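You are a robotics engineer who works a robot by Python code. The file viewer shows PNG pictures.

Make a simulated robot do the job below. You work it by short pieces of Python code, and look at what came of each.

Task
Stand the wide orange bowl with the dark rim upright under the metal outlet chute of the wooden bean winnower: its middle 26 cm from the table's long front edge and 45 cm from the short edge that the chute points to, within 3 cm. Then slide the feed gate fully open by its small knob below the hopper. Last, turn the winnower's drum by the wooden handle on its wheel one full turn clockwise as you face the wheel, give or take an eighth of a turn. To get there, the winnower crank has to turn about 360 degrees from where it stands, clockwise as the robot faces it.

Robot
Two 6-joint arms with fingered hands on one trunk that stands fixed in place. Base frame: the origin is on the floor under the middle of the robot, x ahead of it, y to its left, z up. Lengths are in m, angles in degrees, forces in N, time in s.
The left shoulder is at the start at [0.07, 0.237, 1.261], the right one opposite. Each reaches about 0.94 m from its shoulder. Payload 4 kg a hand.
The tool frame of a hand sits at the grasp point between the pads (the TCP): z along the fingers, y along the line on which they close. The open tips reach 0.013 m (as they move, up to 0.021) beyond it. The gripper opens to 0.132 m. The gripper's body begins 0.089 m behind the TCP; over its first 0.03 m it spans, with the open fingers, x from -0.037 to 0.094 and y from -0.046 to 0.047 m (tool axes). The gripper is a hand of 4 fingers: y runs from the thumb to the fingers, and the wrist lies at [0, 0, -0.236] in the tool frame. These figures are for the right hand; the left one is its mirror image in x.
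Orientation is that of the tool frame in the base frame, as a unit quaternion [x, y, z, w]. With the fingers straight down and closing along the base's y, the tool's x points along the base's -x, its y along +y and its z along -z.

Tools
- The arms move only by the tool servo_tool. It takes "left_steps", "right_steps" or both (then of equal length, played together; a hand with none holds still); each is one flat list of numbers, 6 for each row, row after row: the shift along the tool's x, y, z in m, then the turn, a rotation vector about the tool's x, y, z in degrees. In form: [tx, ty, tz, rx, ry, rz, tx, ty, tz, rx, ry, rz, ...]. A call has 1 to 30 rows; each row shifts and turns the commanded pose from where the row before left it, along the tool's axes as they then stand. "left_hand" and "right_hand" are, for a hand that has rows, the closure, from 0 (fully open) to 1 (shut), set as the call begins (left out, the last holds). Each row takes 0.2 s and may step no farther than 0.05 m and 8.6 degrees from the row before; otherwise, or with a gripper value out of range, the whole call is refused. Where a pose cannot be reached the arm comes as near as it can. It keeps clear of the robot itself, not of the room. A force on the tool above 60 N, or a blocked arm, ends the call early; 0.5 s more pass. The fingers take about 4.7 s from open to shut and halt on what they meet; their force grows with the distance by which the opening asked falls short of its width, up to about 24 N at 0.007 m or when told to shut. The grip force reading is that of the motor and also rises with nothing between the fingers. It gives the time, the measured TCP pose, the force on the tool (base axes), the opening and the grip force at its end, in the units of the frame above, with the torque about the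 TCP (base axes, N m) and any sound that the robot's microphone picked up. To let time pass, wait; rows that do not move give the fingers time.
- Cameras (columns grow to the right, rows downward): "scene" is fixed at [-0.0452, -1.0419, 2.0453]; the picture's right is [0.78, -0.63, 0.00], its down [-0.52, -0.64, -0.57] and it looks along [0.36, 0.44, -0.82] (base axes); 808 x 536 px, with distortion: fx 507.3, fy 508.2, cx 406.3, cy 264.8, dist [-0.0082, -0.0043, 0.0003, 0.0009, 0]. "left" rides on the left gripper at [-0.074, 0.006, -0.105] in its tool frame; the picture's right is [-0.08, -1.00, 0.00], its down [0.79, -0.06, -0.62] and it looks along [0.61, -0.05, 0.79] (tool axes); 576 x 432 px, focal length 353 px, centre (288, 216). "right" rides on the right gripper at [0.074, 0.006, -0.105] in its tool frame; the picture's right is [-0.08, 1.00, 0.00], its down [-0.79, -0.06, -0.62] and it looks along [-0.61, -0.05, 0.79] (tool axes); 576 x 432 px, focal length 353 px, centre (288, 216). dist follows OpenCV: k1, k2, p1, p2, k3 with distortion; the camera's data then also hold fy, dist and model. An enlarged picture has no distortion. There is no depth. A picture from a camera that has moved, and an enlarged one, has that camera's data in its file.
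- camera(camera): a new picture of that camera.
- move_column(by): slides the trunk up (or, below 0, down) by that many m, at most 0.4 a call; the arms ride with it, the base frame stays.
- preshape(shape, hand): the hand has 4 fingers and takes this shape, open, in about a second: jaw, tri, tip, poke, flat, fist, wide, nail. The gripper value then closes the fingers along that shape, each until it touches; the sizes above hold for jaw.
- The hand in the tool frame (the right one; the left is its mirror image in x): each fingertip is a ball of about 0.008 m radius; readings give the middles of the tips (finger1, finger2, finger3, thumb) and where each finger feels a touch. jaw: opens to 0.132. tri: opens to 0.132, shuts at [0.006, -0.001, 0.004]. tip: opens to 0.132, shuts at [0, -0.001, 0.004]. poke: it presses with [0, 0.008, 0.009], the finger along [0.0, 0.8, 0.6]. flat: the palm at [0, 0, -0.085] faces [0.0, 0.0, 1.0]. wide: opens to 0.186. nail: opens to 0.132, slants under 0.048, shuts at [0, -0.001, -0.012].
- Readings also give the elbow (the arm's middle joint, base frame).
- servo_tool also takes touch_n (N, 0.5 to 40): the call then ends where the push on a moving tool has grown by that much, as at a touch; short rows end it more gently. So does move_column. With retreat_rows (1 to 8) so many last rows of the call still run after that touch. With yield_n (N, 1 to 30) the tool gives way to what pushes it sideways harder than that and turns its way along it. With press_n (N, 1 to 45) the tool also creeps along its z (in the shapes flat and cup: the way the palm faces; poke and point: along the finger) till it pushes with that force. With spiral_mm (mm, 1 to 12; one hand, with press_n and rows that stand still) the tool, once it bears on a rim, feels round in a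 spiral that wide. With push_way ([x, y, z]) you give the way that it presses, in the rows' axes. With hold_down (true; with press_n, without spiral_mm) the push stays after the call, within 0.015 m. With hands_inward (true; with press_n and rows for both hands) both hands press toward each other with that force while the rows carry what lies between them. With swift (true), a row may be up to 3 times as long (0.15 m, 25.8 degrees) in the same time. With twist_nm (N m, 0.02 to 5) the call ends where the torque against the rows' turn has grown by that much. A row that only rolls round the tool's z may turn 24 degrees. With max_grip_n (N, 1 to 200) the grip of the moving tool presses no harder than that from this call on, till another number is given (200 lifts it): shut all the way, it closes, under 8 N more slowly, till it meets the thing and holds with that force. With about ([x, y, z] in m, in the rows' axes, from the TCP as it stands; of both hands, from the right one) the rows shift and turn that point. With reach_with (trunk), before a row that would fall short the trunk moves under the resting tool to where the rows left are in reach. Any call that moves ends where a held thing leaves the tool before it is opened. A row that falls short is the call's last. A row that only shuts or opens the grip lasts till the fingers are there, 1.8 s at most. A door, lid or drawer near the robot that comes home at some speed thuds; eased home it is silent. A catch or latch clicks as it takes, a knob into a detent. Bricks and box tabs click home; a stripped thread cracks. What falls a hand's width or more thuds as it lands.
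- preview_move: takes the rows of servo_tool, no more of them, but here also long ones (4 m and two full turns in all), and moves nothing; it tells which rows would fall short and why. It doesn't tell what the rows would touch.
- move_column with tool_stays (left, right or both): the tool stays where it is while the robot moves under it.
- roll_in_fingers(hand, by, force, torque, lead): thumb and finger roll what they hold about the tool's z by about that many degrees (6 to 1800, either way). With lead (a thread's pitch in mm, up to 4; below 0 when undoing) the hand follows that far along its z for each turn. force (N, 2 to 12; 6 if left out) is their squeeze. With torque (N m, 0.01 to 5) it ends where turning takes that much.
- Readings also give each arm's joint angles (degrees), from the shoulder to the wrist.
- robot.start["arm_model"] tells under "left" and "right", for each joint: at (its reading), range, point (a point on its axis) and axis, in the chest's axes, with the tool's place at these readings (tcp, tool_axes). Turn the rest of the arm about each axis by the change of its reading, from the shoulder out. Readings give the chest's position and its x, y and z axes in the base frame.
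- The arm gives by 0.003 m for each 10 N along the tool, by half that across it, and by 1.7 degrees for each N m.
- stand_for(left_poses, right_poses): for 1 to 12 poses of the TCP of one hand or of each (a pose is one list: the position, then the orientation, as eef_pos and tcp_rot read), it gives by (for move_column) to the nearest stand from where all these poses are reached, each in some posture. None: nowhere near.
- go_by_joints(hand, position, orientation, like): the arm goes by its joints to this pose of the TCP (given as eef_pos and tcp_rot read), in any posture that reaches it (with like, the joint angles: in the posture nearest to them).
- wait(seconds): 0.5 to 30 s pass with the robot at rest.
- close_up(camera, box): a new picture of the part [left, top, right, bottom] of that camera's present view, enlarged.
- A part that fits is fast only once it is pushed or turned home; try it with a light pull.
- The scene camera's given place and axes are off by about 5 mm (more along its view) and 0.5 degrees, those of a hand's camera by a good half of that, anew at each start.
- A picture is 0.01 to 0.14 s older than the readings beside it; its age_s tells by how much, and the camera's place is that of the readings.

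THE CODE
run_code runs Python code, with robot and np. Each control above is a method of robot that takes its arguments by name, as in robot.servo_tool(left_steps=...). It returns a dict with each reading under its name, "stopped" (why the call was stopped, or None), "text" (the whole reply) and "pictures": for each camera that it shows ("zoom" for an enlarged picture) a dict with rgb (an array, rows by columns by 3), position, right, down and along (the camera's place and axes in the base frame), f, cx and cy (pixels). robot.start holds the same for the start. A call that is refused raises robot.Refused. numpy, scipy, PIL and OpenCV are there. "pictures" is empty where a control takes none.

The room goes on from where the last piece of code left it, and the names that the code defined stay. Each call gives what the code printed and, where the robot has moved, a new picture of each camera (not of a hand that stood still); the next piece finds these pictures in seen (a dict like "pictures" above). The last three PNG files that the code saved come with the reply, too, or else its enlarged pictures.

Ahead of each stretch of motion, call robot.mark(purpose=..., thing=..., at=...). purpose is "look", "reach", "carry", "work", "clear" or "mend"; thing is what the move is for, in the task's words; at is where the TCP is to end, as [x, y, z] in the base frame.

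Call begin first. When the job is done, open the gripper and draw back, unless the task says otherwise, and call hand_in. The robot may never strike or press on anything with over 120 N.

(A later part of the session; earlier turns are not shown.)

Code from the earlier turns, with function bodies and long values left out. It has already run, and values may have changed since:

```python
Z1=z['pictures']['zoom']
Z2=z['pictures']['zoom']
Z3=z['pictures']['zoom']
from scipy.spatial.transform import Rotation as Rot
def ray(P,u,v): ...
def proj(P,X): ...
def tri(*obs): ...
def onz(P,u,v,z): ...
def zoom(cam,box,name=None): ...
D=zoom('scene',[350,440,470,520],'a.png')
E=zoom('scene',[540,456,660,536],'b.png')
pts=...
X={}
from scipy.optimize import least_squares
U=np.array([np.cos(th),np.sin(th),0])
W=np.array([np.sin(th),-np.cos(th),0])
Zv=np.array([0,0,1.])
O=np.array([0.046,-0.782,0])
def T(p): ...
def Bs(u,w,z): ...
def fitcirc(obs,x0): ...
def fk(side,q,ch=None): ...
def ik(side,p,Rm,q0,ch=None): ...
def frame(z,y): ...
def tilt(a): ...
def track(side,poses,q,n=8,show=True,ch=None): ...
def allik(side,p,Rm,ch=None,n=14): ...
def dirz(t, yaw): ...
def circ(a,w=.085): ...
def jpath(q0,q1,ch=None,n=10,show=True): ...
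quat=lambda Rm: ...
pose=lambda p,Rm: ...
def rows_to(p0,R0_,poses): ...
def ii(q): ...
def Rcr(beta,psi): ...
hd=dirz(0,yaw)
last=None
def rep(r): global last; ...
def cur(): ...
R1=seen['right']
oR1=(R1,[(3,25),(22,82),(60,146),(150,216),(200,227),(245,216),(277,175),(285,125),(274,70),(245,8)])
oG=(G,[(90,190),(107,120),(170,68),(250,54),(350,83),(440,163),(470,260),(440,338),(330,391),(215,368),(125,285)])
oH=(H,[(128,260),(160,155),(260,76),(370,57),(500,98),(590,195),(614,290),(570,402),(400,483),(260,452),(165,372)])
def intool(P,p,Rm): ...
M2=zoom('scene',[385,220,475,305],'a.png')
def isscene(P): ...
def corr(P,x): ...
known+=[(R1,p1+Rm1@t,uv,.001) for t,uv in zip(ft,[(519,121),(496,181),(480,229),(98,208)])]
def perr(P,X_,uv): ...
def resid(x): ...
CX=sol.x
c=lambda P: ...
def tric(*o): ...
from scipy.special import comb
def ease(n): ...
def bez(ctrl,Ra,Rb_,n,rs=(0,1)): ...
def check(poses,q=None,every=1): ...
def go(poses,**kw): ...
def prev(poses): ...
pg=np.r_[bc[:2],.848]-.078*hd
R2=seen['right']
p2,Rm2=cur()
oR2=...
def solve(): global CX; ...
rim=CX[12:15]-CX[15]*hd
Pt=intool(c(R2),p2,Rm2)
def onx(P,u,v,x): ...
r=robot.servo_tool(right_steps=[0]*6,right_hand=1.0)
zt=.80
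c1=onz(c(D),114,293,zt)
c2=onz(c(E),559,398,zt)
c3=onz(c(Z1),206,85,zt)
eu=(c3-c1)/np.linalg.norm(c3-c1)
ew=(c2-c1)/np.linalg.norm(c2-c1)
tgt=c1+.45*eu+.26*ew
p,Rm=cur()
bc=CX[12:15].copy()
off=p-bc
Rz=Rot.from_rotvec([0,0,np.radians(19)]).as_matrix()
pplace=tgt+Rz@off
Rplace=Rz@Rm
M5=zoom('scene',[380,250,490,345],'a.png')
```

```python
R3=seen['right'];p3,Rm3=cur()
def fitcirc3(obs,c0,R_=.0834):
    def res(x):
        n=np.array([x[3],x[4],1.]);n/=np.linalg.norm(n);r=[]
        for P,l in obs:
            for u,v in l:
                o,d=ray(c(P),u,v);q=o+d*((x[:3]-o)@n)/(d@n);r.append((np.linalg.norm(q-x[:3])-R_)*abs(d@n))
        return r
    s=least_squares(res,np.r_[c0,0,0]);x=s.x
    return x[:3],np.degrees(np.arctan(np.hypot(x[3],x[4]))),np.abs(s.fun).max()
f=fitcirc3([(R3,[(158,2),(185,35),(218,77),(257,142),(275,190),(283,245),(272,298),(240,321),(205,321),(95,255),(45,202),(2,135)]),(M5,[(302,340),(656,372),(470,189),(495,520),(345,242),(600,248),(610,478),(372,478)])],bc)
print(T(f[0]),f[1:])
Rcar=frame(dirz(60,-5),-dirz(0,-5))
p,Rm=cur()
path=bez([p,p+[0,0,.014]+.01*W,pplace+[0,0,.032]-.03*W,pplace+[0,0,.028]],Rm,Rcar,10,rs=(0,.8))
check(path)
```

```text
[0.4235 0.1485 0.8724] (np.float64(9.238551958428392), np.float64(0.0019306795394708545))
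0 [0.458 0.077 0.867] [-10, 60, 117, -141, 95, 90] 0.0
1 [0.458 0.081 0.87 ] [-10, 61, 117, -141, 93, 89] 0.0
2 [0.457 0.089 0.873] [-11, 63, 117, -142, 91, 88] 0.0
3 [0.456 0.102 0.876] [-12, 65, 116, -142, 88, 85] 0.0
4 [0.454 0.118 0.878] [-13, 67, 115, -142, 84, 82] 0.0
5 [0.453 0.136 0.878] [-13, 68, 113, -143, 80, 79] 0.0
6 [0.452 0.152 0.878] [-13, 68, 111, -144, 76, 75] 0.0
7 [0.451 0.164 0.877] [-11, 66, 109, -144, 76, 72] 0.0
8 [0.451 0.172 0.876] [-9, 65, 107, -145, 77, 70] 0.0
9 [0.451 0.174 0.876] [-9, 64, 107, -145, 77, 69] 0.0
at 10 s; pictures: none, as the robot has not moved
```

```python
path=bez([p,p+[0,0,.014]+.01*W,pplace+[0,0,.030]-.03*W,pplace+[0,0,.022]],Rm,Rcar,10,rs=(0,.8))
tx=prev(path)
if 'short by' not in tx:
    go(path)
M6=zoom('scene',[420,230,550,345],'a.png')
```

```text
every row is in reach
right fingertips at the last pose, as now bent (base frame): [[0.47, -0.603, 0.865], [0.486, -0.586, 0.862], [0.506, -0.574, 0.866], [0.494, -0.596, 0.872]]
stopped None t 12.3 tcp(T) [0.4505 0.1716 0.8716] F [0.0, 0.2, -2.0] M [0.15, 0.12, -0.02] open 0.0001 grip 24.1 q [-9.3, 64.3, 0.0, 106.6, -144.8, 76.3, 69.4]
tips [[0.0238, 0.0026, 0.0032], [-0.0001, 0.0073, 0.0053], [-0.0231, 0.0019, 0.0039], [0.0003, -0.009, 0.0034]] {'right_touch': [[0.0218, -0.0023, 0.0051], [-0.0008, 0.0015, 0.007], [-0.0208, -0.0026, 0.0055], [0.0014, -0.0034, 0.0014]]} chest [0.0013, -0.0001, 1.2604]
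at 12 s; pictures: scene, right, a.png
```

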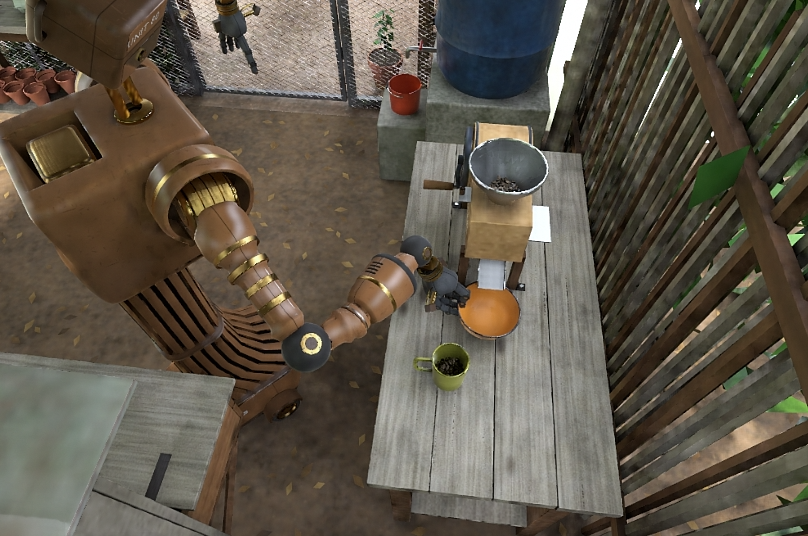

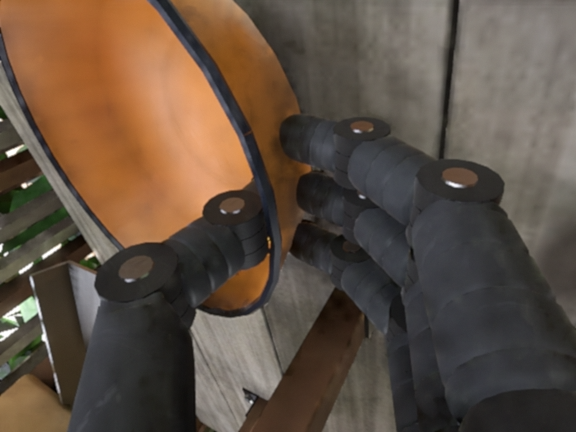

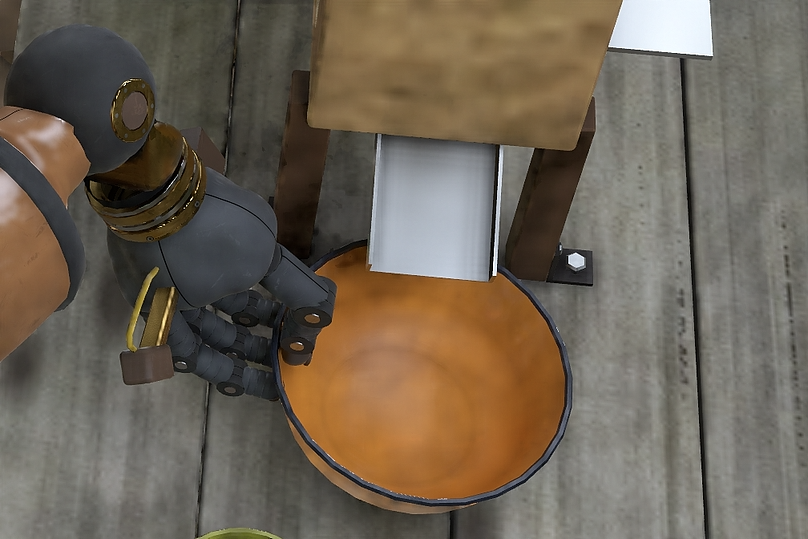

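```python
R4=seen['right']
f=fitcirc3([(R4,[(160,2),(185,35),(213,72),(247,140),(266,200),(274,255),(262,302),(235,314),(205,309),(115,243),(60,177),(20,100),(2,45)]),(M6,[(277,370),(569,385),(335,253),(535,300),(548,458),(455,502),(385,492),(312,444)])],tgt+[0,0,.07])
print(T(f[0]),f[1:])
p,Rm=cur()
if np.linalg.norm((f[0]-tgt)[:2])<.012:
    go(bez([p,pplace],Rm,Rplace,6))
M7=zoom('scene',[420,230,550,345],'a.png')
```

```text
[0.4432 0.253  0.8797] (np.float64(5.537090043830372), np.float64(0.001190128400691649))
stopped None t 13.9 tcp(T) [0.4525 0.1746 0.8466] F [0.0, -0.7, 1.0] M [0.01, 0.01, -0.03] open 0.0001 grip 24.2 q [-1.3, 57.8, 0.0, 97.8, -139.1, 82.1, 57.8]
tips [[0.0238, 0.0026, 0.0032], [-0.0001, 0.0073, 0.0053], [-0.0231, 0.0019, 0.0039], [0.0003, -0.009, 0.0034]] {'right_touch': [[0.0214, -0.0023, 0.0034], [-0.0017, 0.0012, 0.0058], [-0.0204, -0.0044, 0.0043], [0.0012, -0.0019, 0.0019]]} chest [0.0011, 0.0002, 1.2604]
at 14 s; pictures: scene, right, a.png
```

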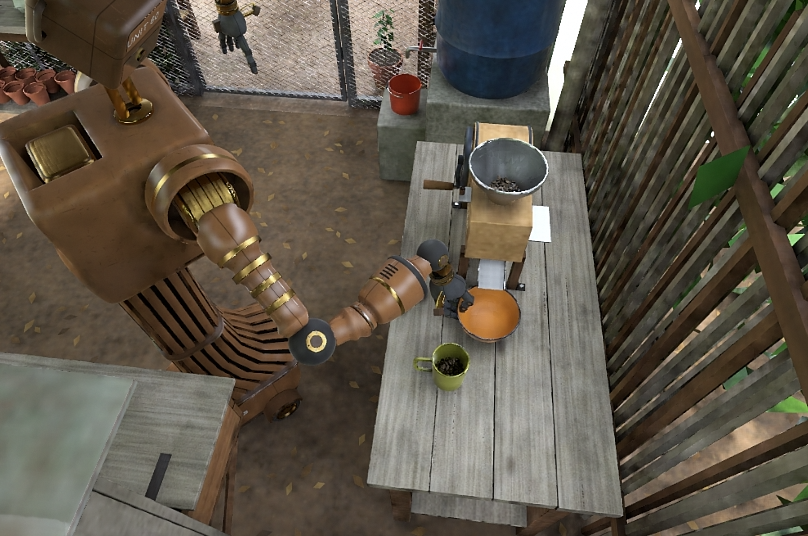

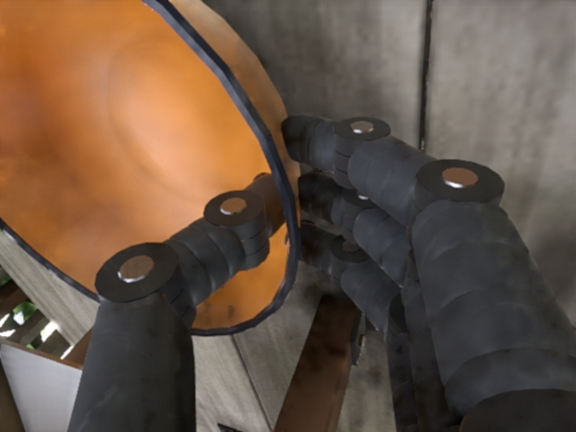

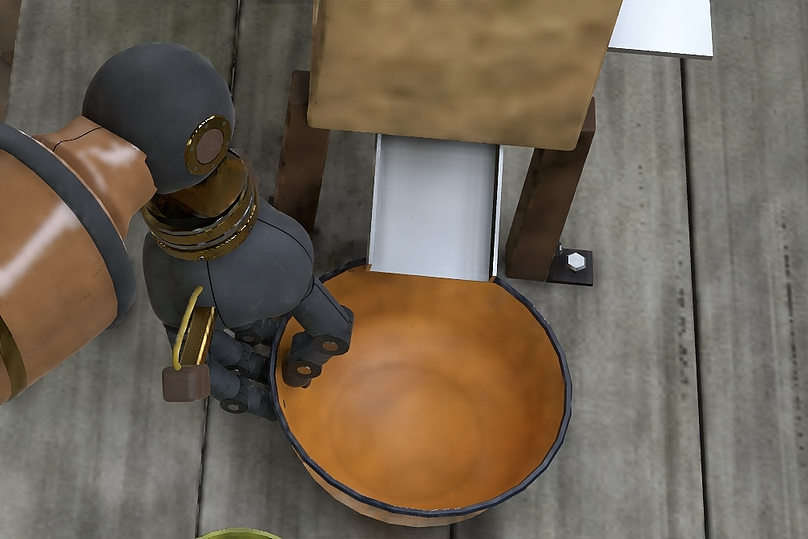

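```python
R5=seen['right']
f=fitcirc3([(R5,[(153,2),(183,35),(218,71),(259,133),(284,185),(294,240),(288,285),(265,316),(225,331),(40,258),(5,230)]),(M7,[(274,375),(568,395),(335,271),(535,313),(548,463),(455,513),(385,508),(305,455)])],tgt+[0,0,.07])
print(T(f[0]),f[1:],'from short edge',(f[0]-c1)@eu,'from front',(f[0]-c1)@ew)
hop=fitcirc([(c(Z1),[(347,145),(560,160),(450,75),(458,228),(380,93),(530,213)]),(c(Z2),[(105,410),(170,406),(230,411),(280,430)])],[0.7,-0.5,1.2,0.09]);print('hop',T(hop[0][:3]),hop[0][3],hop[1])
Rg=frame(dirz(40,28),np.cross(Zv,dirz(0,28)))
kn=X['knob']-[0,0,.009]
ppre=kn-.08*Rg[:,2]
p,Rm=cur()
path=bez([p,p-.12*Rm[:,2],Bs(.53,.07,1.04),ppre],Rm,Rg,16,rs=(.1,1))
check(path);tx=prev(path)
```

```text
[0.4415 0.2532 0.8667] (np.float64(0.22927348652565996), np.float64(0.0011840062397532316)) from short edge 0.44536586493355534 from front 0.2580070002564812
hop [0.6432 0.2508 1.1993] 0.0921996781020823 0.001796578614058214
0 [0.453 0.173 0.85 ] [-2, 58, 98, -139, 83, 58] 0.0
1 [0.453 0.169 0.861] [-2, 60, 100, -137, 83, 60] 0.0
2 [0.455 0.163 0.877] [-3, 63, 103, -135, 84, 62] 0.0
3 [0.459 0.154 0.897] [-7, 71, 107, -129, 78, 72] 0.0
4 [0.466 0.144 0.921] [-20, 90, 111, -119, 62, 89] 0.002
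5 [0.475 0.133 0.946] [-16, 90, 114, -119, 66, 96] 0.0134
6 [0.488 0.121 0.973] [-13, 90, 117, -119, 69, 105] 0.022
7 [0.503 0.11  1.   ] [-9, 90, 121, -120, 71, 114] 0.0269
8 [0.52  0.101 1.027] [-6, 90, 125, -122, 73, 123] 0.0276
9 [0.538 0.095 1.054] [-2, 90, 129, -124, 74, 132] 0.0246
10 [0.557 0.092 1.079] [1, 90, 131, -125, 74, 139] 0.0187
11 [0.574 0.091 1.103] [3, 90, 133, -127, 73, 145] 0.0111
12 [0.589 0.092 1.124] [5, 90, 134, -128, 73, 150] 0.0031
13 [0.601 0.094 1.14 ] [15, 74, 134, -133, 86, 143] 0.0
14 [0.608 0.096 1.151] [20, 65, 133, -137, 93, 140] 0.0
15 [0.611 0.097 1.155] [21, 63, 133, -138, 94, 139] 0.0
right hand would fall short: row 5, 6, 7, 8, 9, 10 (row 5: the arm can't take that pose from this posture; short by 0.003 m and 1.0 degrees; another posture of the arm reaches the last pose; with reach_with the robot looks for a place from which the rows are in reach)
right fingertips at the last pose, as now bent (base frame): [[0.538, -0.419, 1.134], [0.554, -0.419, 1.151], [0.566, -0.428, 1.169], [0.548, -0.434, 1.152]]
at 14 s; pictures: scene
```

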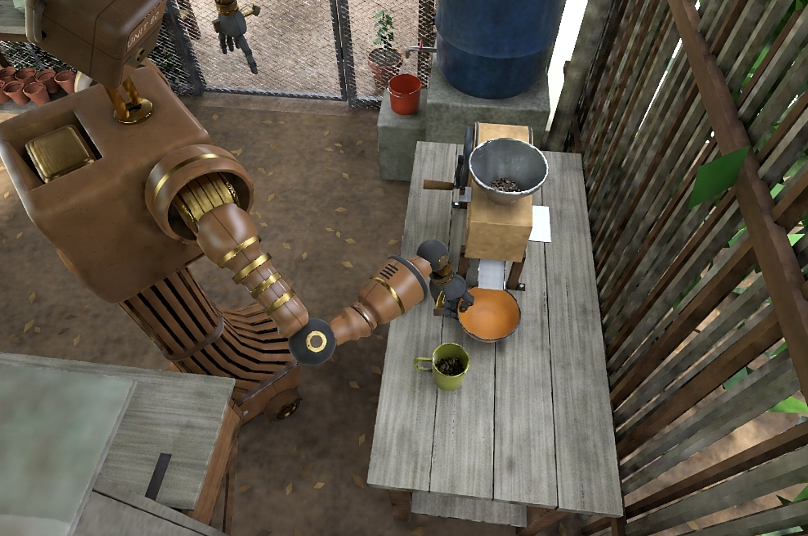

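```python
def handpts(op=.04,shape='jaw'):
    S=[];y=op/2+.008
    def finger(x,s,y):
        if y>.09: ch=[(y,-.013),(.085,-.03),(.062,-.055),(.03,-.09)]
        else: ch=[(y,.005),(np.interp(y,[.008,.03,.074],[.024,.044,.066]),-.014),(np.interp(y,[.008,.03,.074],[.04,.054,.052]),-.046),(.03,-.09)]
        for a,b in zip(ch[:-1],ch[1:]):
            for t in (0,.5):S.append([x,s*(a[0]+(b[0]-a[0])*t),a[1]+(b[1]-a[1])*t,.008 if (a is ch[0] and t==0) else .0105])
    finger(0,-1,y);finger(0,1,y)
    finger(.023,1,y if shape!='tip' else .103);finger(-.023,1,y if shape=='jaw' else .103)
    for x in(-.017,.017):
        for yy in(-.023,.023):
            for z in(-.105,-.13):S.append([x,yy,z,.024])
    S+=[[.082,.006,-.113,.022],[-.042,-.01,-.125,.022],[0,0,-.17,.038],[0,0,-.236,.045]]
    return np.array(S)
def dbox(P,lo,hi):return np.linalg.norm(np.maximum(np.maximum(np.array(lo)-P,P-np.array(hi)),0),axis=1)
gate_out=0.
def clear(p,Rm,op=.04,shape='jaw',q=None):
    S=handpts(op,shape);P=p+S[:,:3]@Rm.T;rad=S[:,3]
    if q is not None:
        J_=fk('right',q)[2];P=np.vstack([P]+[J_[5]+(J_[3]-J_[5])*t for t in(.25,.4,.6)]);rad=np.r_[rad,.07,.065,.055]
    P=np.c_[(P-O)@U,(P-O)@W,P[:,2]];d={}
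    d['box']=dbox(P,[.548,.176,.95],[.95,.33,1.095]);d['chute']=dbox(P,[.478,.216,.905],[.55,.286,.96]);d['leg']=dbox(P,[.558,.165,.8],[.585,.19,.96])
    d['gate']=dbox(P,[.616,.144-gate_out,1.087],[.667,.18,1.091]);d['knob']=dbox(P,[.633,.144-gate_out,1.09],[.647,.158-gate_out,1.112])
    rr=np.hypot(P[:,0]-.643,P[:,1]-.251);d['hop']=np.min([np.hypot(np.maximum(rr-r_,0),P[:,2]-z_) for r_,z_ in zip(np.linspace(.04,.094,8),np.linspace(1.11,1.2,8))],axis=0)
    rr=np.hypot(P[:,0]-.828,P[:,2]-1.0285);d['wheel']=np.hypot(np.maximum(rr-.12,0),np.maximum(.135-P[:,1],0));d['table']=dbox(P,[0,-.01,.76],[1.15,.57,.8])
    return {k:round(float((v-rad).min()),3) for k,v in d.items()}
def jbez(qc,n):
    qc=np.array(qc);m=len(qc)-1;out=[]
    for s in ease(n):
        q=sum(comb(m,i)*s**i*(1-s)**(m-i)*qc[i] for i in range(m+1));p,Rm,_=fk('right',q,np.array(last['chest position']));out.append((p,Rot.from_matrix(Rm).as_matrix()))
    return out
def IK(p,Rm,q=None):
    q,e=ik('right',p,Rm,np.array(last['right_joint angles']) if q is None else q,np.array(last['chest position']))
    if e>1e-3:print('IK err',e)
    return q
def show(path,op,shape='jaw'):
    q=None
    for p,Rm in path:
        q=IK(p,Rm,q);cl=clear(p,Rm,op,shape,q);print(np.round(T(p),3),ii(q),sorted(cl.items(),key=lambda a:a[1])[:3])
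p,Rm=cur();q0=IK(p,Rm);q1=q0+(IK(p-.03*Rm[:,2],Rm)-q0)*4.5;q3=IK(ppre,Rg,np.array([21,63,0,133,-138,94,139.]))
path=jbez([q0,q1,q3],16);show(path,.035);tx=prev(path)
print(clear(ppre,Rg,.132,'tip'),clear(kn,Rg,.04,'tip'))
```

```text
[0.453 0.174 0.85 ] [-1, 58, 98, -139, 82, 58] [('chute', 0.019), ('table', 0.028), ('box', 0.037)]
[0.453 0.171 0.858] [-2, 60, 100, -138, 83, 60] [('chute', 0.02), ('table', 0.036), ('box', 0.038)]
[0.455 0.167 0.871] [-2, 62, 101, -136, 83, 62] [('chute', 0.02), ('box', 0.039), ('leg', 0.049)]
[0.46  0.162 0.887] [-3, 64, 104, -134, 84, 65] [('chute', 0.021), ('box', 0.04), ('leg', 0.057)]
[0.468 0.154 0.905] [-3, 66, 107, -132, 85, 69] [('chute', 0.023), ('box', 0.042), ('leg', 0.063)]
[0.479 0.146 0.925] [-3, 68, 110, -131, 85, 74] [('chute', 0.029), ('box', 0.045), ('leg', 0.056)]
[0.492 0.137 0.947] [-2, 70, 113, -130, 86, 81] [('chute', 0.04), ('box', 0.048), ('leg', 0.05)]
[0.508 0.129 0.971] [0, 71, 117, -129, 87, 88] [('box', 0.044), ('leg', 0.046), ('chute', 0.056)]
[0.525 0.122 0.996] [3, 71, 120, -129, 89, 96] [('box', 0.036), ('leg', 0.053), ('gate', 0.071)]
[0.543 0.116 1.024] [6, 70, 123, -130, 90, 104] [('box', 0.033), ('leg', 0.071), ('gate', 0.076)]
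[0.561 0.111 1.053] [9, 69, 126, -132, 91, 112] [('box', 0.035), ('gate', 0.048), ('knob', 0.057)]
[0.578 0.107 1.082] [12, 68, 128, -133, 92, 121] [('gate', 0.031), ('knob', 0.036), ('box', 0.04)]
[0.592 0.103 1.109] [16, 66, 130, -135, 93, 128] [('knob', 0.033), ('gate', 0.039), ('box', 0.049)]
[0.602 0.1   1.133] [19, 64, 132, -137, 94, 134] [('knob', 0.044), ('gate', 0.051), ('box', 0.062)]
[0.609 0.098 1.149] [20, 63, 133, -138, 94, 137] [('knob', 0.056), ('hop', 0.059), ('gate', 0.061)]
[0.611 0.097 1.155] [21, 63, 133, -138, 94, 139] [('hop', 0.055), ('knob', 0.058), ('gate', 0.065)]
every row is in reach
right fingertips at the last pose, as now bent (base frame): [[0.538, -0.419, 1.134], [0.554, -0.419, 1.151], [0.566, -0.428, 1.17], [0.548, -0.434, 1.153]]
{'box': 0.061, 'chute': 0.2, 'leg': 0.186, 'gate': 0.084, 'knob': 0.085, 'hop': 0.065, 'wheel': 0.093, 'table': 0.337} {'box': 0.001, 'chute': 0.154, 'leg': 0.136, 'gate': 0.001, 'knob': 0.011, 'hop': 0.038, 'wheel': 0.025, 'table': 0.286}
at 14 s; pictures: scene
```

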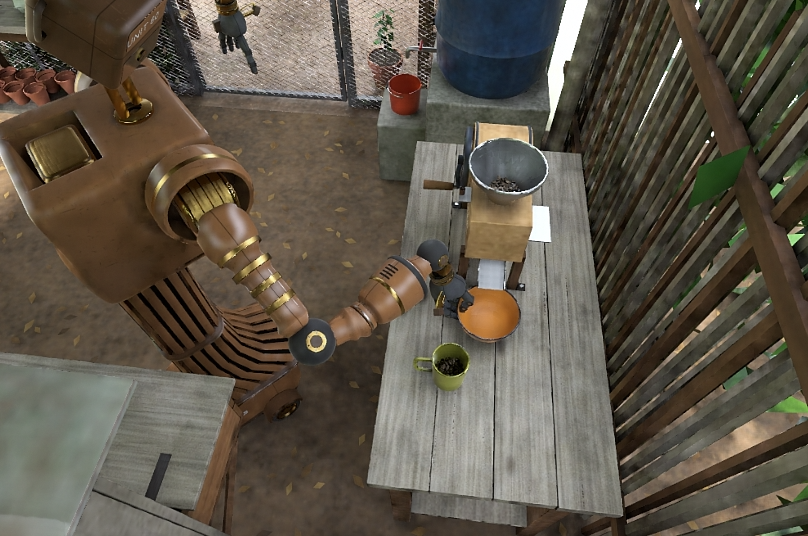

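```python
robot.mark(purpose='clear',thing='wide orange bowl',at=cur()[0].tolist())
r=robot.servo_tool(right_steps=[0]*6,right_hand=0.74);rep(r)
if r['right_opening']>.025:
    robot.mark(purpose='reach',thing='feed gate knob',at=kn.tolist())
    r=go(path)
    if r['stopped'] is None:
        r=robot.preshape(shape='tip',hand='right');rep(r)
```

```text
stopped None t 15.3 tcp(T) [0.4517 0.176  0.8458] F [0.2, 0.5, 0.2] M [0.01, 0.04, 0.02] open 0.0342 grip 0.0 q [-1.3, 57.7, 0.0, 97.8, -139.3, 82.1, 57.8]
tips [[0.0225, 0.0243, 0.0042], [-0.0005, 0.0259, 0.0047], [-0.0234, 0.025, 0.0047], [0.0002, -0.0266, 0.0027]] {'left_mean force': [0.17, -0.03, 0.11], 'right_mean force': [0.17, -0.11, 0.57]} chest [0.001, 0.0001, 1.2604]
Traceback (most recent call last):
  File "code28", line 6, in <module>
    r=go(path)
  File "code19", line 19, in go
    p,Rm=cur();r=robot.servo_tool(right_steps=rows_to(p,Rm,poses),**kw);rep(r);return r
                 ~~~~~~~~~~~~~~~~^^^^^^^^^^^^^^^^^^^^^^^^^^^^^^^^^^^^^^
Refused: row 11 steps farther than a row can; nothing moved
at 15 s; pictures: scene, right
```

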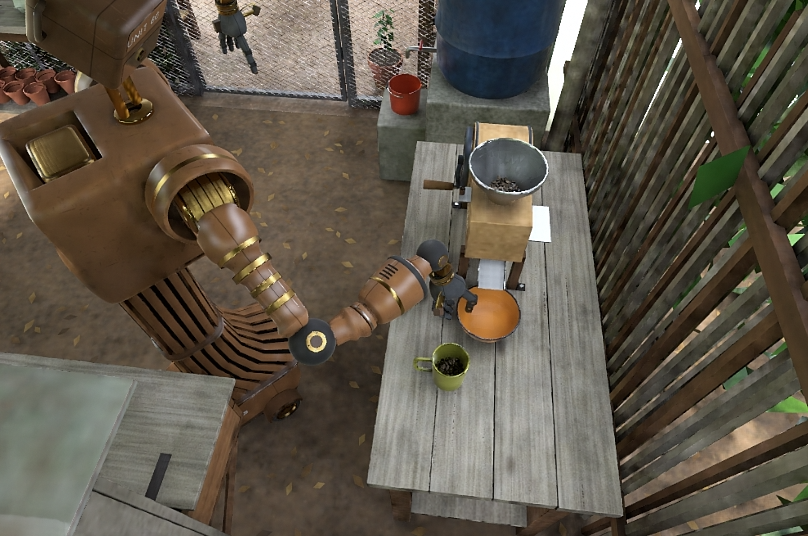

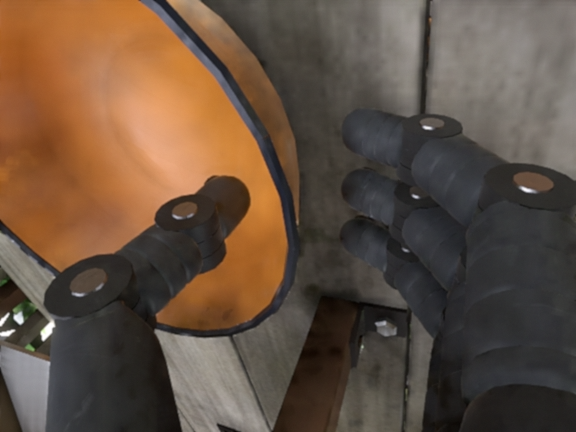

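```python
R6=seen['right']
def mx(poses):
    a=np.array(rows_to(*cur(),poses)).reshape(-1,6);return np.linalg.norm(a[:,:3],axis=1).max(),np.linalg.norm(a[:,3:],axis=1).max()
path=jbez([q0,q1,q3],19);print(mx(path))
robot.mark(purpose='reach',thing='feed gate knob',at=kn.tolist())
r=go(path)
if r['stopped'] is None:
    r=robot.preshape(shape='tip',hand='right');rep(r)
```

```text
(np.float64(0.028896300807507273), np.float64(7.691559521297153))
stopped None t 19.6 tcp(T) [0.6104 0.0968 1.1571] F [0.7, -0.2, 0.1] M [-0.01, 0.03, -0.01] open 0.0347 grip 0.0 q [21.4, 63.7, 0.0, 133.0, -137.3, 94.2, 139.1]
tips [[0.0231, 0.0242, 0.0052], [-0.0005, 0.0259, 0.0047], [-0.0234, 0.025, 0.0047], [0.0002, -0.0266, 0.0027]] {} chest [0.0011, 0.0001, 1.2604]
stopped None t 20.5 tcp(T) [0.6104 0.0972 1.1567] F [-0.1, 0.4, -0.5] M [0.0, 0.0, 0.0] open 0.1319 grip 0.0 q [21.4, 63.6, 0.0, 132.9, -137.4, 94.2, 138.9]
tips [[0.0224, 0.0958, -0.0064], [0.0002, 0.0734, 0.0056], [-0.0237, 0.0942, -0.0045], [-0.0003, -0.073, 0.005]] {} chest [0.0012, 0.0002, 1.2604]
at 20 s; pictures: scene, right
```

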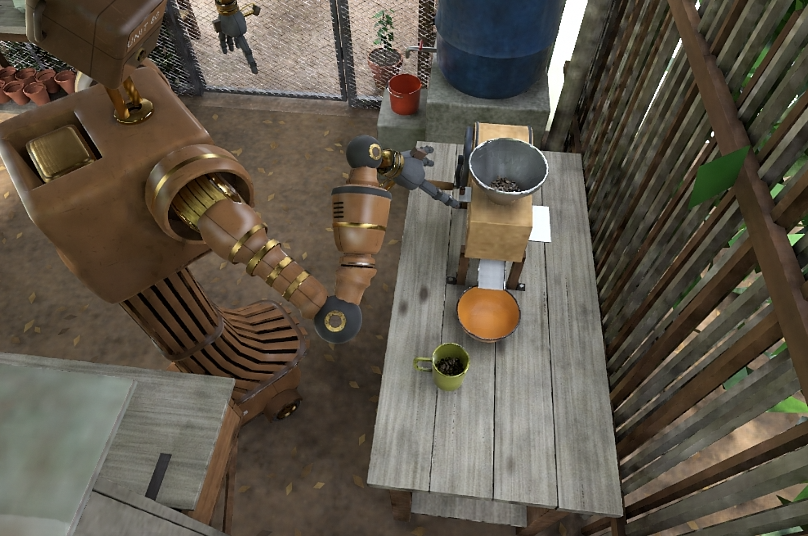

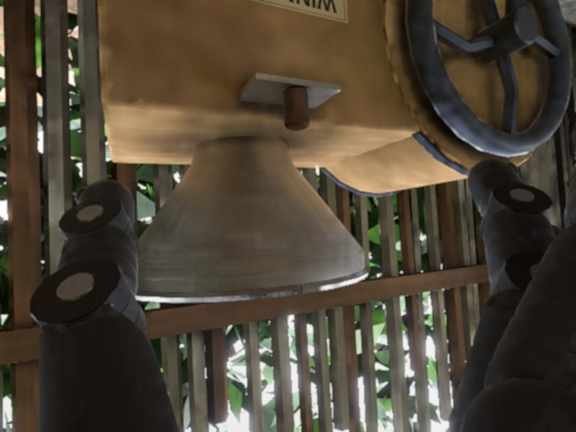

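```python
R7=seen['right'];p7,Rm7=cur();ft7=np.array(last['right_fingertips'])
N1=zoom('right',[228,55,356,151],'a.png')
N2=zoom('right',[376,0,576,170],'b.png')
N3=zoom('scene',[395,130,505,220],'c.png')
for k in ('knob','g1','g2','g3','g4'):print(k,proj(c(N1),X[k]))
print('hub',proj(c(N2),X['hub']),'boxtop',proj(c(R7),X['boxtop']),'bolt',proj(c(R6),X['boltA']))
print([proj(c(N3),p7+Rm7@t) for t in ft7])
```

```text
knob [304.996  336.5136]
g1 [131.8113 118.767 ]
g2 [499.8133 174.5343]
g3 [ 57.5962 209.0258]
g4 [395.4043 245.5712]
hub [443.8662  75.6587] boxtop [109.4721  98.5068] bolt [385.5038 326.0554]
[array([211.6838, 192.0949]), array([285.3576, 196.7162]), array([285.1358, 114.0118]), array([432.9375, 445.4132])]
at 20 s; pictures: a.png, b.png, c.png
```

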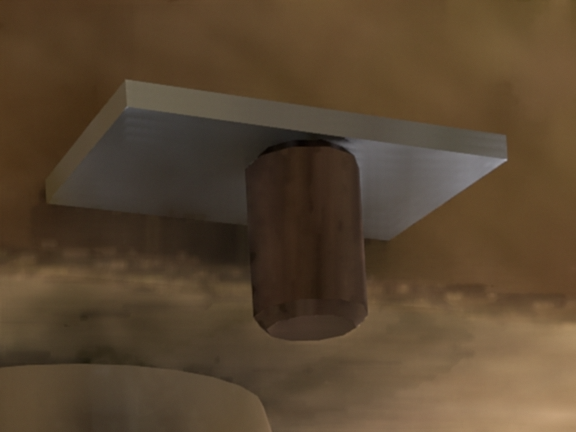

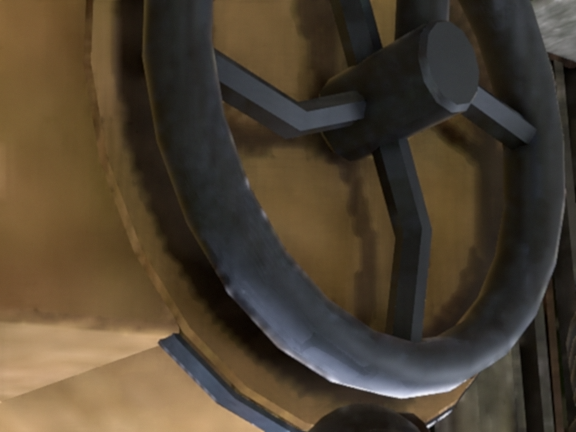

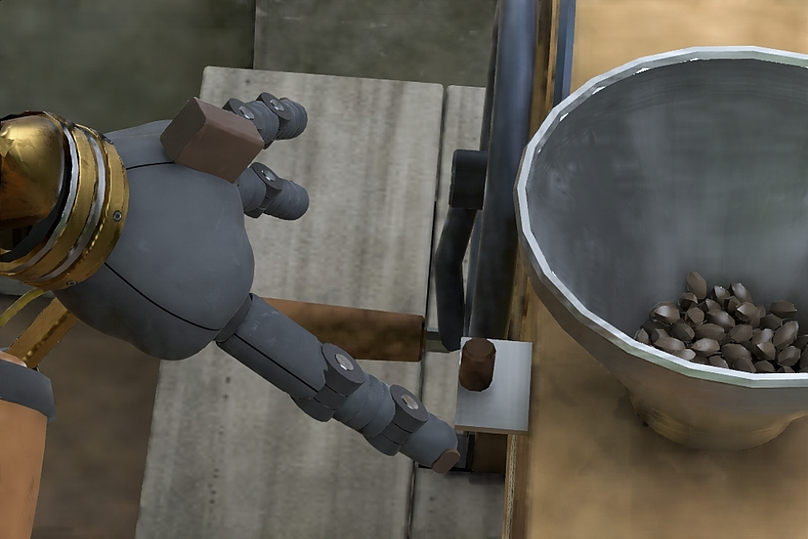

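```python
for k,o in {'knob':(N1,311,327),'g1':(N1,127,107),'g2':(N1,507,159),'g3':(N1,48,204),'g4':(N1,388,239),'hub':(N2,453,65),'boltA':(R6,385,327)}.items():pts[k]=tuple(pts[k])+(o,)
known+=[(N3,p7+Rm7@ft7[1],(288,200),.0012),(N3,p7+Rm7@ft7[2],(286,118),.0012),(N3,p7+Rm7@ft7[3],(434,444),.0012)]
solve()
g=T(X['g2'])-T(X['g1']);g2=T(X['boltB'])-T(X['boltA']);print('skew',np.degrees(g[1]/g[0]),np.degrees(g2[1]/g2[0]))
print('knob dia',115/N1['f']*((X['knob']-N1['position'])@N1['along']))
kc=X['knob']-[0,0,.009]
Rg=frame(dirz(40,24),np.cross(Zv,dirz(0,24)))
kn=kc-.004*Rg[:,2]
p,Rm=cur();path=bez([p,kn-.03*Rg[:,2],kn],Rm,Rg,16)
for i,(pp_,RR) in enumerate(path):
    op=max(.032,.132-.028*.2*(i+1));print(round(op,3),sorted(clear(pp_,RR,op,'tip').items(),key=lambda a:a[1])[:3])
check(path[-1:]+[(kn-d*W,Rg) for d in(.03,.06,.09,.12)]);tx=prev(path+[(kn-d*W,Rg) for d in(.03,.06,.09,.12)])
```

```text
[-0.0034 -0.0013  0.007 ] [-0.2115 -0.265  -0.3153] [-0.003  -0.0003  0.001 ] [ 0.1134 -0.1375 -0.0493] 1.4822574469916283 15.111640018630714
boltA [0.5691 0.1482 0.8063] [0.0006, 0.0008, 0.0006, 0.001, 0.0004]
boltB [0.8566 0.1457 0.8108] [0.0002, 0.0002]
hend [0.827  0.0409 0.919 ] [0.0005, 0.0005]
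hbase [0.8301 0.1311 0.9159] [0.0007, 0.0007]
knob [0.6411 0.1513 1.1112] [0.0006, 0.0009, 0.0003]
gap [1.1418 0.1311 0.805 ] [0.0005, 0.0005]
hub [0.8303 0.1356 1.0263] [0.0003, 0.0011, 0.0011]
g1 [0.6169 0.1448 1.0902] [0.0001, 0.0005, 0.0004]
g2 [0.6665 0.1445 1.0905] [0.0004, 0.0006, 0.0004]
g3 [0.6175 0.175  1.09  ] [0.0004, 0.0005, 0.0006]
g4 [0.6675 0.1744 1.0902] [0.0002, 0.0006, 0.0007]
ch1 [0.4789 0.2169 0.9238] [0.0006, 0.0006]
ch2 [0.4791 0.2854 0.9241] [0.0004, 0.0004]
boxtop [0.5497 0.1773 1.0942] [0.0011, 0.0011]
boxbot [0.5487 0.1773 0.9515] [0.0004, 0.0004]
bowl [0.4261 0.1413 0.8637] 0.08347323063714275
skew -0.3368254662635458 -0.5072019307557993
knob dia 0.013980102126024452
0.126 [('box', 0.063), ('hop', 0.063), ('gate', 0.083)]
0.121 [('box', 0.061), ('hop', 0.062), ('gate', 0.079)]
0.115 [('box', 0.057), ('hop', 0.061), ('gate', 0.073)]
0.11 [('box', 0.053), ('hop', 0.059), ('gate', 0.067)]
0.104 [('box', 0.048), ('hop', 0.057), ('gate', 0.06)]
0.098 [('box', 0.042), ('gate', 0.053), ('knob', 0.054)]
0.093 [('box', 0.036), ('gate', 0.046), ('knob', 0.048)]
0.087 [('box', 0.03), ('gate', 0.039), ('knob', 0.041)]
0.082 [('box', 0.025), ('gate', 0.032), ('knob', 0.036)]
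0.076 [('box', 0.019), ('gate', 0.025), ('knob', 0.031)]
0.07 [('box', 0.015), ('gate', 0.019), ('knob', 0.027)]
0.065 [('box', 0.011), ('gate', 0.014), ('knob', 0.024)]
0.059 [('box', 0.008), ('gate', 0.01), ('knob', 0.02)]
0.054 [('box', 0.006), ('gate', 0.006), ('knob', 0.017)]
0.048 [('gate', 0.004), ('box', 0.005), ('knob', 0.014)]
0.042 [('gate', 0.003), ('box', 0.006), ('knob', 0.011)]
0 [0.64  0.148 1.105] [23, 43, 123, -157, 96, 125] 0.0
1 [0.64  0.118 1.105] [21, 41, 128, -159, 100, 126] 0.0
2 [0.64  0.088 1.105] [20, 39, 133, -161, 104, 127] 0.0
3 [0.64  0.058 1.105] [19, 35, 138, -164, 108, 126] 0.0009
4 [0.64  0.028 1.105] [18, 34, 142, -164, 112, 127] 0.0063
right hand would fall short: row 20 (row 20: joint 4 at its end (1 is at the shoulder); short by 0.03 m and 0.0 degrees; another posture of the arm reaches the last pose; with reach_with the robot looks for a place from which the rows are in reach)
right fingertips at the last pose, as now bent (base frame): [[0.539, -0.258, 1.089], [0.553, -0.288, 1.099], [0.567, -0.271, 1.124], [0.498, -0.423, 1.1]]
at 20 s; pictures: scene
```

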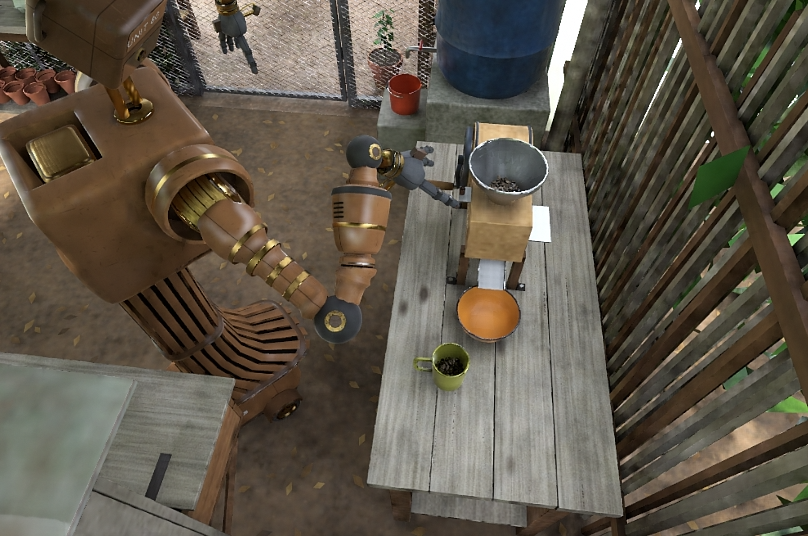

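```python
Rg=frame(dirz(40,28),np.cross(Zv,dirz(0,28)))
kc=X['knob']-[0,0,.0085]
kn=kc-.004*Rg[:,2]+.001*dirz(0,28)
p,Rm=cur();path=bez([p,kn],Rm,Rg,18)
robot.mark(purpose='reach',thing='feed gate knob',at=kn.tolist())
go(path,right_hand=0.78)
N4=zoom('scene',[420,160,500,230],'a.png')
```

```text
stopped None t 26.5 tcp(T) [0.6384 0.1497 1.1051] F [-1.2, 0.0, 1.2] M [-0.02, -0.01, 0.02] open 0.0301 grip 0.0 q [21.7, 47.3, 0.0, 122.3, -151.3, 91.9, 125.0]
tips [[0.0237, 0.1025, -0.0116], [0.0003, 0.0211, 0.0051], [-0.023, 0.1038, -0.0129], [0.0009, -0.0235, 0.003]] {'right_touch': [None, None, None, [-0.0064, -0.0269, 0.0141]]} chest [0.001, 0.0001, 1.2604]
at 27 s; pictures: scene, right, a.png
```

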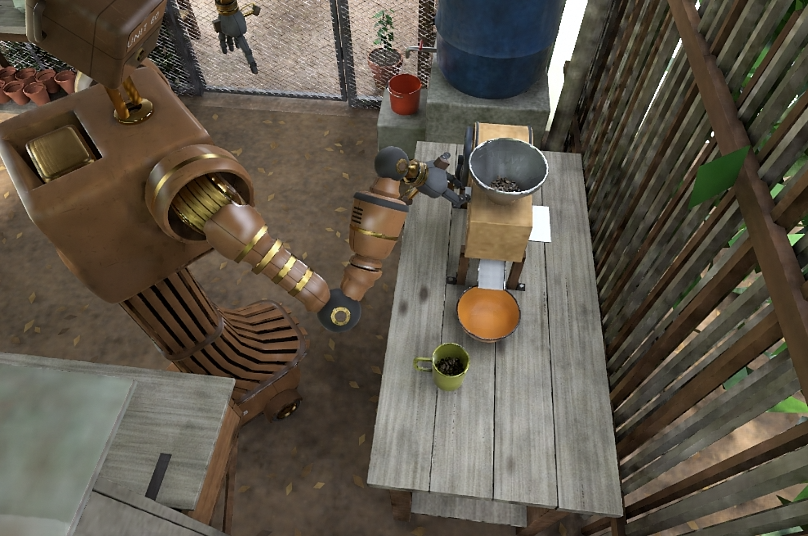

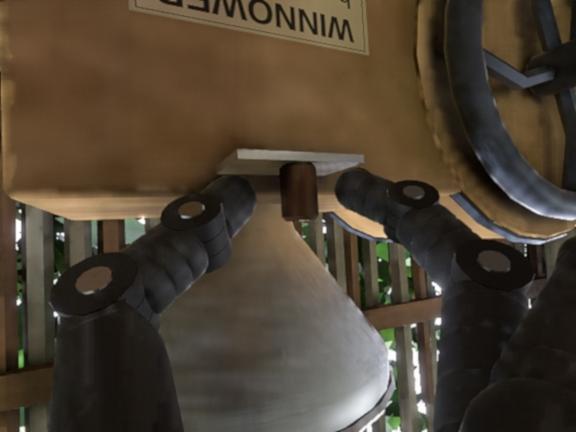

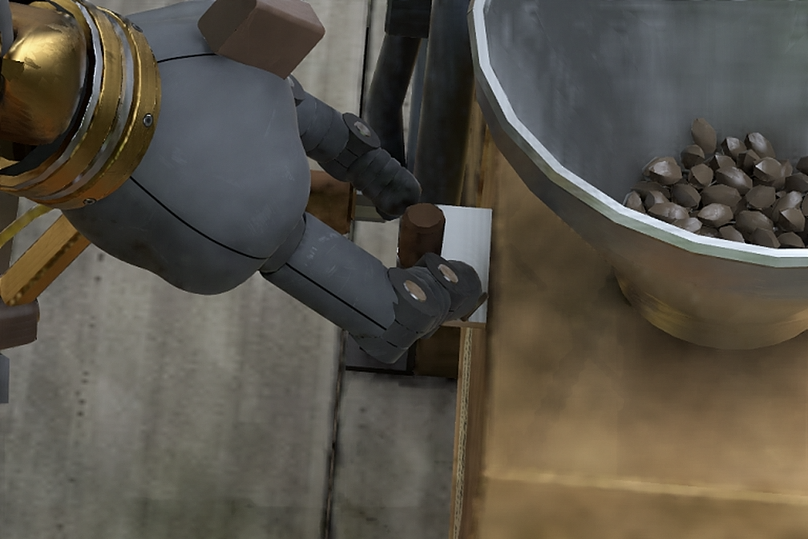

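```python
R8=seen['right'];p8,Rm8=cur()
print('touch at',T(p8+Rm8@np.array(last['right_touch'][3])))
print('knob top px',proj(c(R8),X['knob']),'knob centre in tool',Rm8.T@(kc-p8))
r=robot.servo_tool(right_steps=[0]*6,right_hand=1.0);rep(r)
N5=zoom('right',[228,135,368,240],'a.png')
```

```text
touch at [0.6216 0.1755 1.1009]
knob top px [300.7396 220.7056] knob centre in tool [0.0002 0.0016 0.0035]
stopped None t 28.4 tcp(T) [0.64   0.1484 1.1047] F [0.2, 0.3, 0.5] M [0.05, 0.05, -0.01] open 0.0106 grip 12.9 q [21.7, 47.2, 0.0, 122.3, -151.4, 91.9, 124.9]
tips [[0.023, 0.0932, -0.0054], [-0.0003, 0.0129, 0.0052], [-0.0229, 0.0944, -0.0052], [-0.0003, -0.0124, 0.002]] {'left_mean force': [0.0, 0.13, 0.14], 'right_mean force': [0.23, -0.05, 0.27], 'right_touch': [None, [0.0001, 0.0079, 0.0051], None, [-0.0015, -0.0056, 0.0036]]} chest [0.0012, 0.0002, 1.2604]
at 28 s; pictures: scene, right, a.png
```

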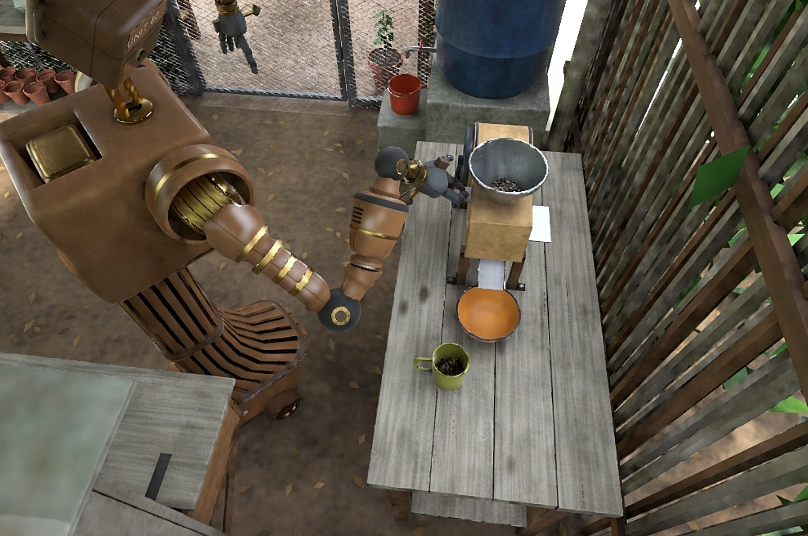

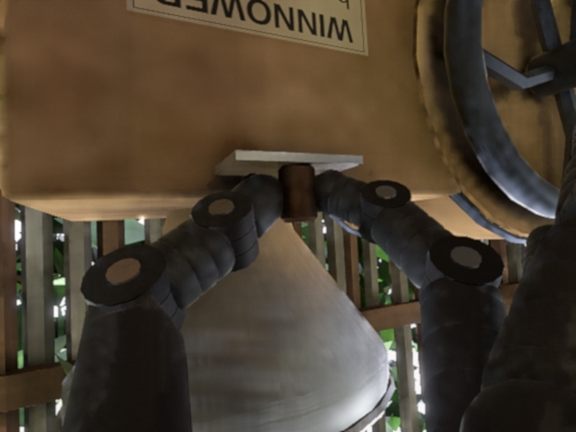

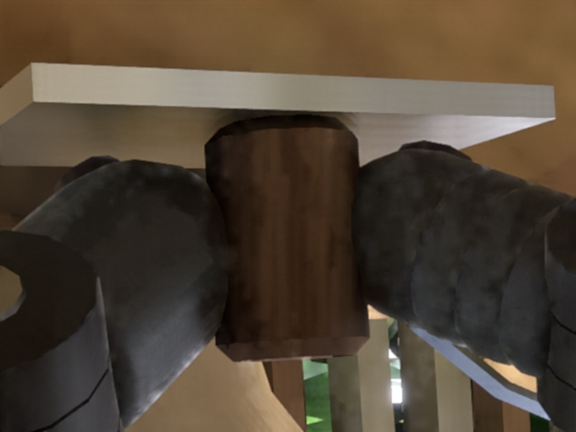

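```python
Wm=(W+.008*U);Wm/=np.linalg.norm(Wm);Um=np.cross(Zv,Wm)
p,Rm=cur();pk0=p.copy()
robot.mark(purpose='work',thing='feed gate knob',at=(p-.05*Wm).tolist())
r=go([(p-.0022*(i+1)*Wm,Rm) for i in range(30)],touch_n=6)
print(r['text'][:300]);print('pulled',(pk0-cur()[0])@Wm,'F along w',np.array(r['right_ft_force'])@Wm)
N6=zoom('scene',[400,130,560,350],'a.png')
N7=zoom('right',[188,110,408,275],'b.png')
```

```text
stopped stopped in row 8 (right hand): the force on the tool changed by as much as was asked; the commanded pose now lies on the row's line, as far along as the tool got t 30.5 tcp(T) [0.6399 0.1363 1.1041] F [3.2, 0.4, 0.3] M [0.02, -0.04, 0.01] open 0.0105 grip 24.1 q [20.4, 47.5, 0.0, 124.7, -151.9, 92.6, 126.4]
tips [[0.023, 0.0775, 0.0041], [-0.0003, 0.0129, 0.0052], [-0.0228, 0.078, 0.0047], [-0.0006, -0.0122, 0.0017]] {'right_touch': [None, [-0.0004, 0.008, 0.0045], None, [-0.001, -0.0057, 0.0034]]} chest [0.0017, -0.0004, 1.2593]
t: 30.5
left_eef_pos: [0.4365, 0.3693, 1.1286]
left_tcp_rot: [0.0, 1.0, -0.001, -0.001]
left_ft_force: [-0.3, -0.3, 0.4]
left_moment: [0.0, -0.02, 0.0]
left_opening: 0.1319
left_grip_force: 0.0
left_shape: jaw
left_fingertips: [[-0.0232, 0.0747, 0.0052], [-0.0008, 0.0742, 0.0054], [0.0229, 0.074, 0.
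pulled 0.01209147137082545 F along w 1.9780482907093826
at 30 s; pictures: scene, right, a.png, b.png
```

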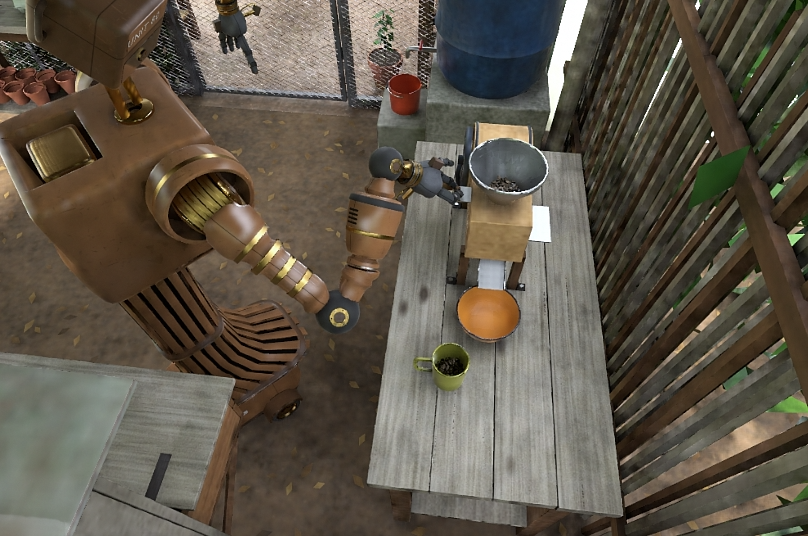

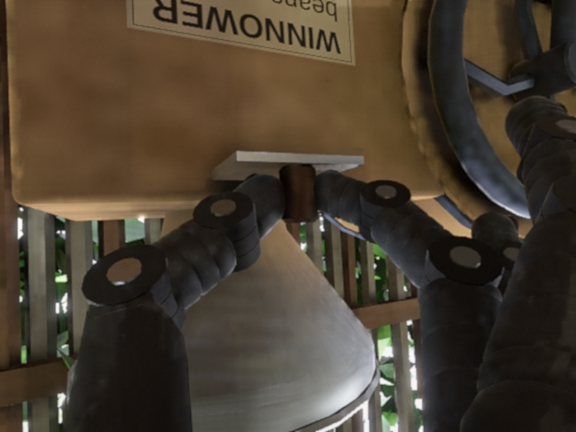

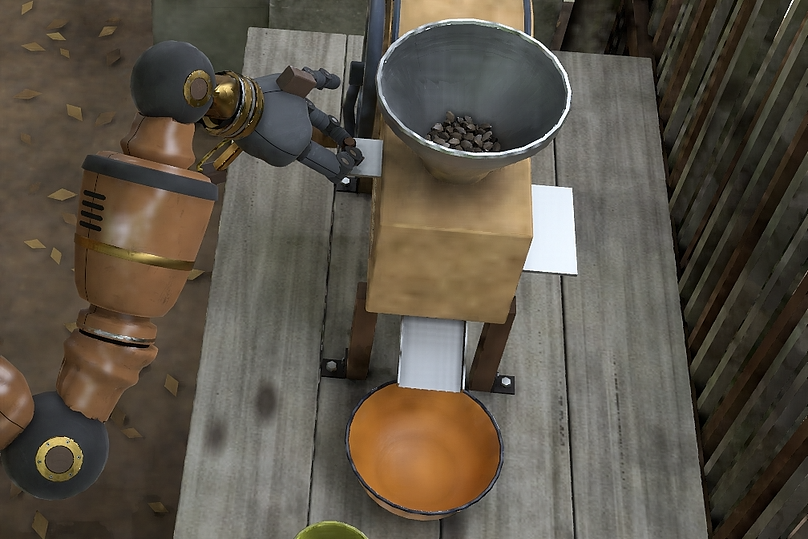

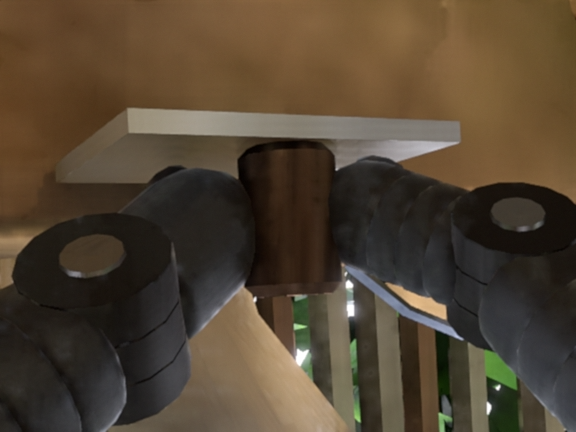

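```python
p,Rm=cur()
r=go([(p-.0022*(i+1)*Wm,Rm) for i in range(30)],touch_n=12)
print('pulled',(pk0-cur()[0])@Wm,'F along w',np.array(r['right_ft_force'])@Wm,'u',np.array(r['right_ft_force'])@Um)
N6=zoom('scene',[400,130,560,350],'a.png')
N7=zoom('right',[188,110,408,275],'b.png')
```

```text
stopped stopped in row 4 (right hand): the force on the tool changed by as much as was asked; the commanded pose now lies on the row's line, as far along as the tool got t 31.8 tcp(T) [0.64   0.1357 1.1041] F [5.6, -2.3, 1.7] M [0.02, -0.03, -0.04] open 0.0102 grip 23.5 q [20.4, 47.3, 0.0, 125.0, -152.1, 92.7, 126.5]
tips [[0.023, 0.0775, 0.0041], [0.0001, 0.0116, 0.0049], [-0.0228, 0.078, 0.0047], [-0.0006, -0.0122, 0.0017]] {'right_touch': [None, [-0.0007, 0.0078, 0.0037], None, [-0.0001, -0.0053, 0.0042]]} chest [0.0021, -0.0008, 1.2592]
pulled 0.012657259433784903 F along w 5.584446103376609 u 2.3375118648857804
at 32 s; pictures: scene, a.png, b.png
```

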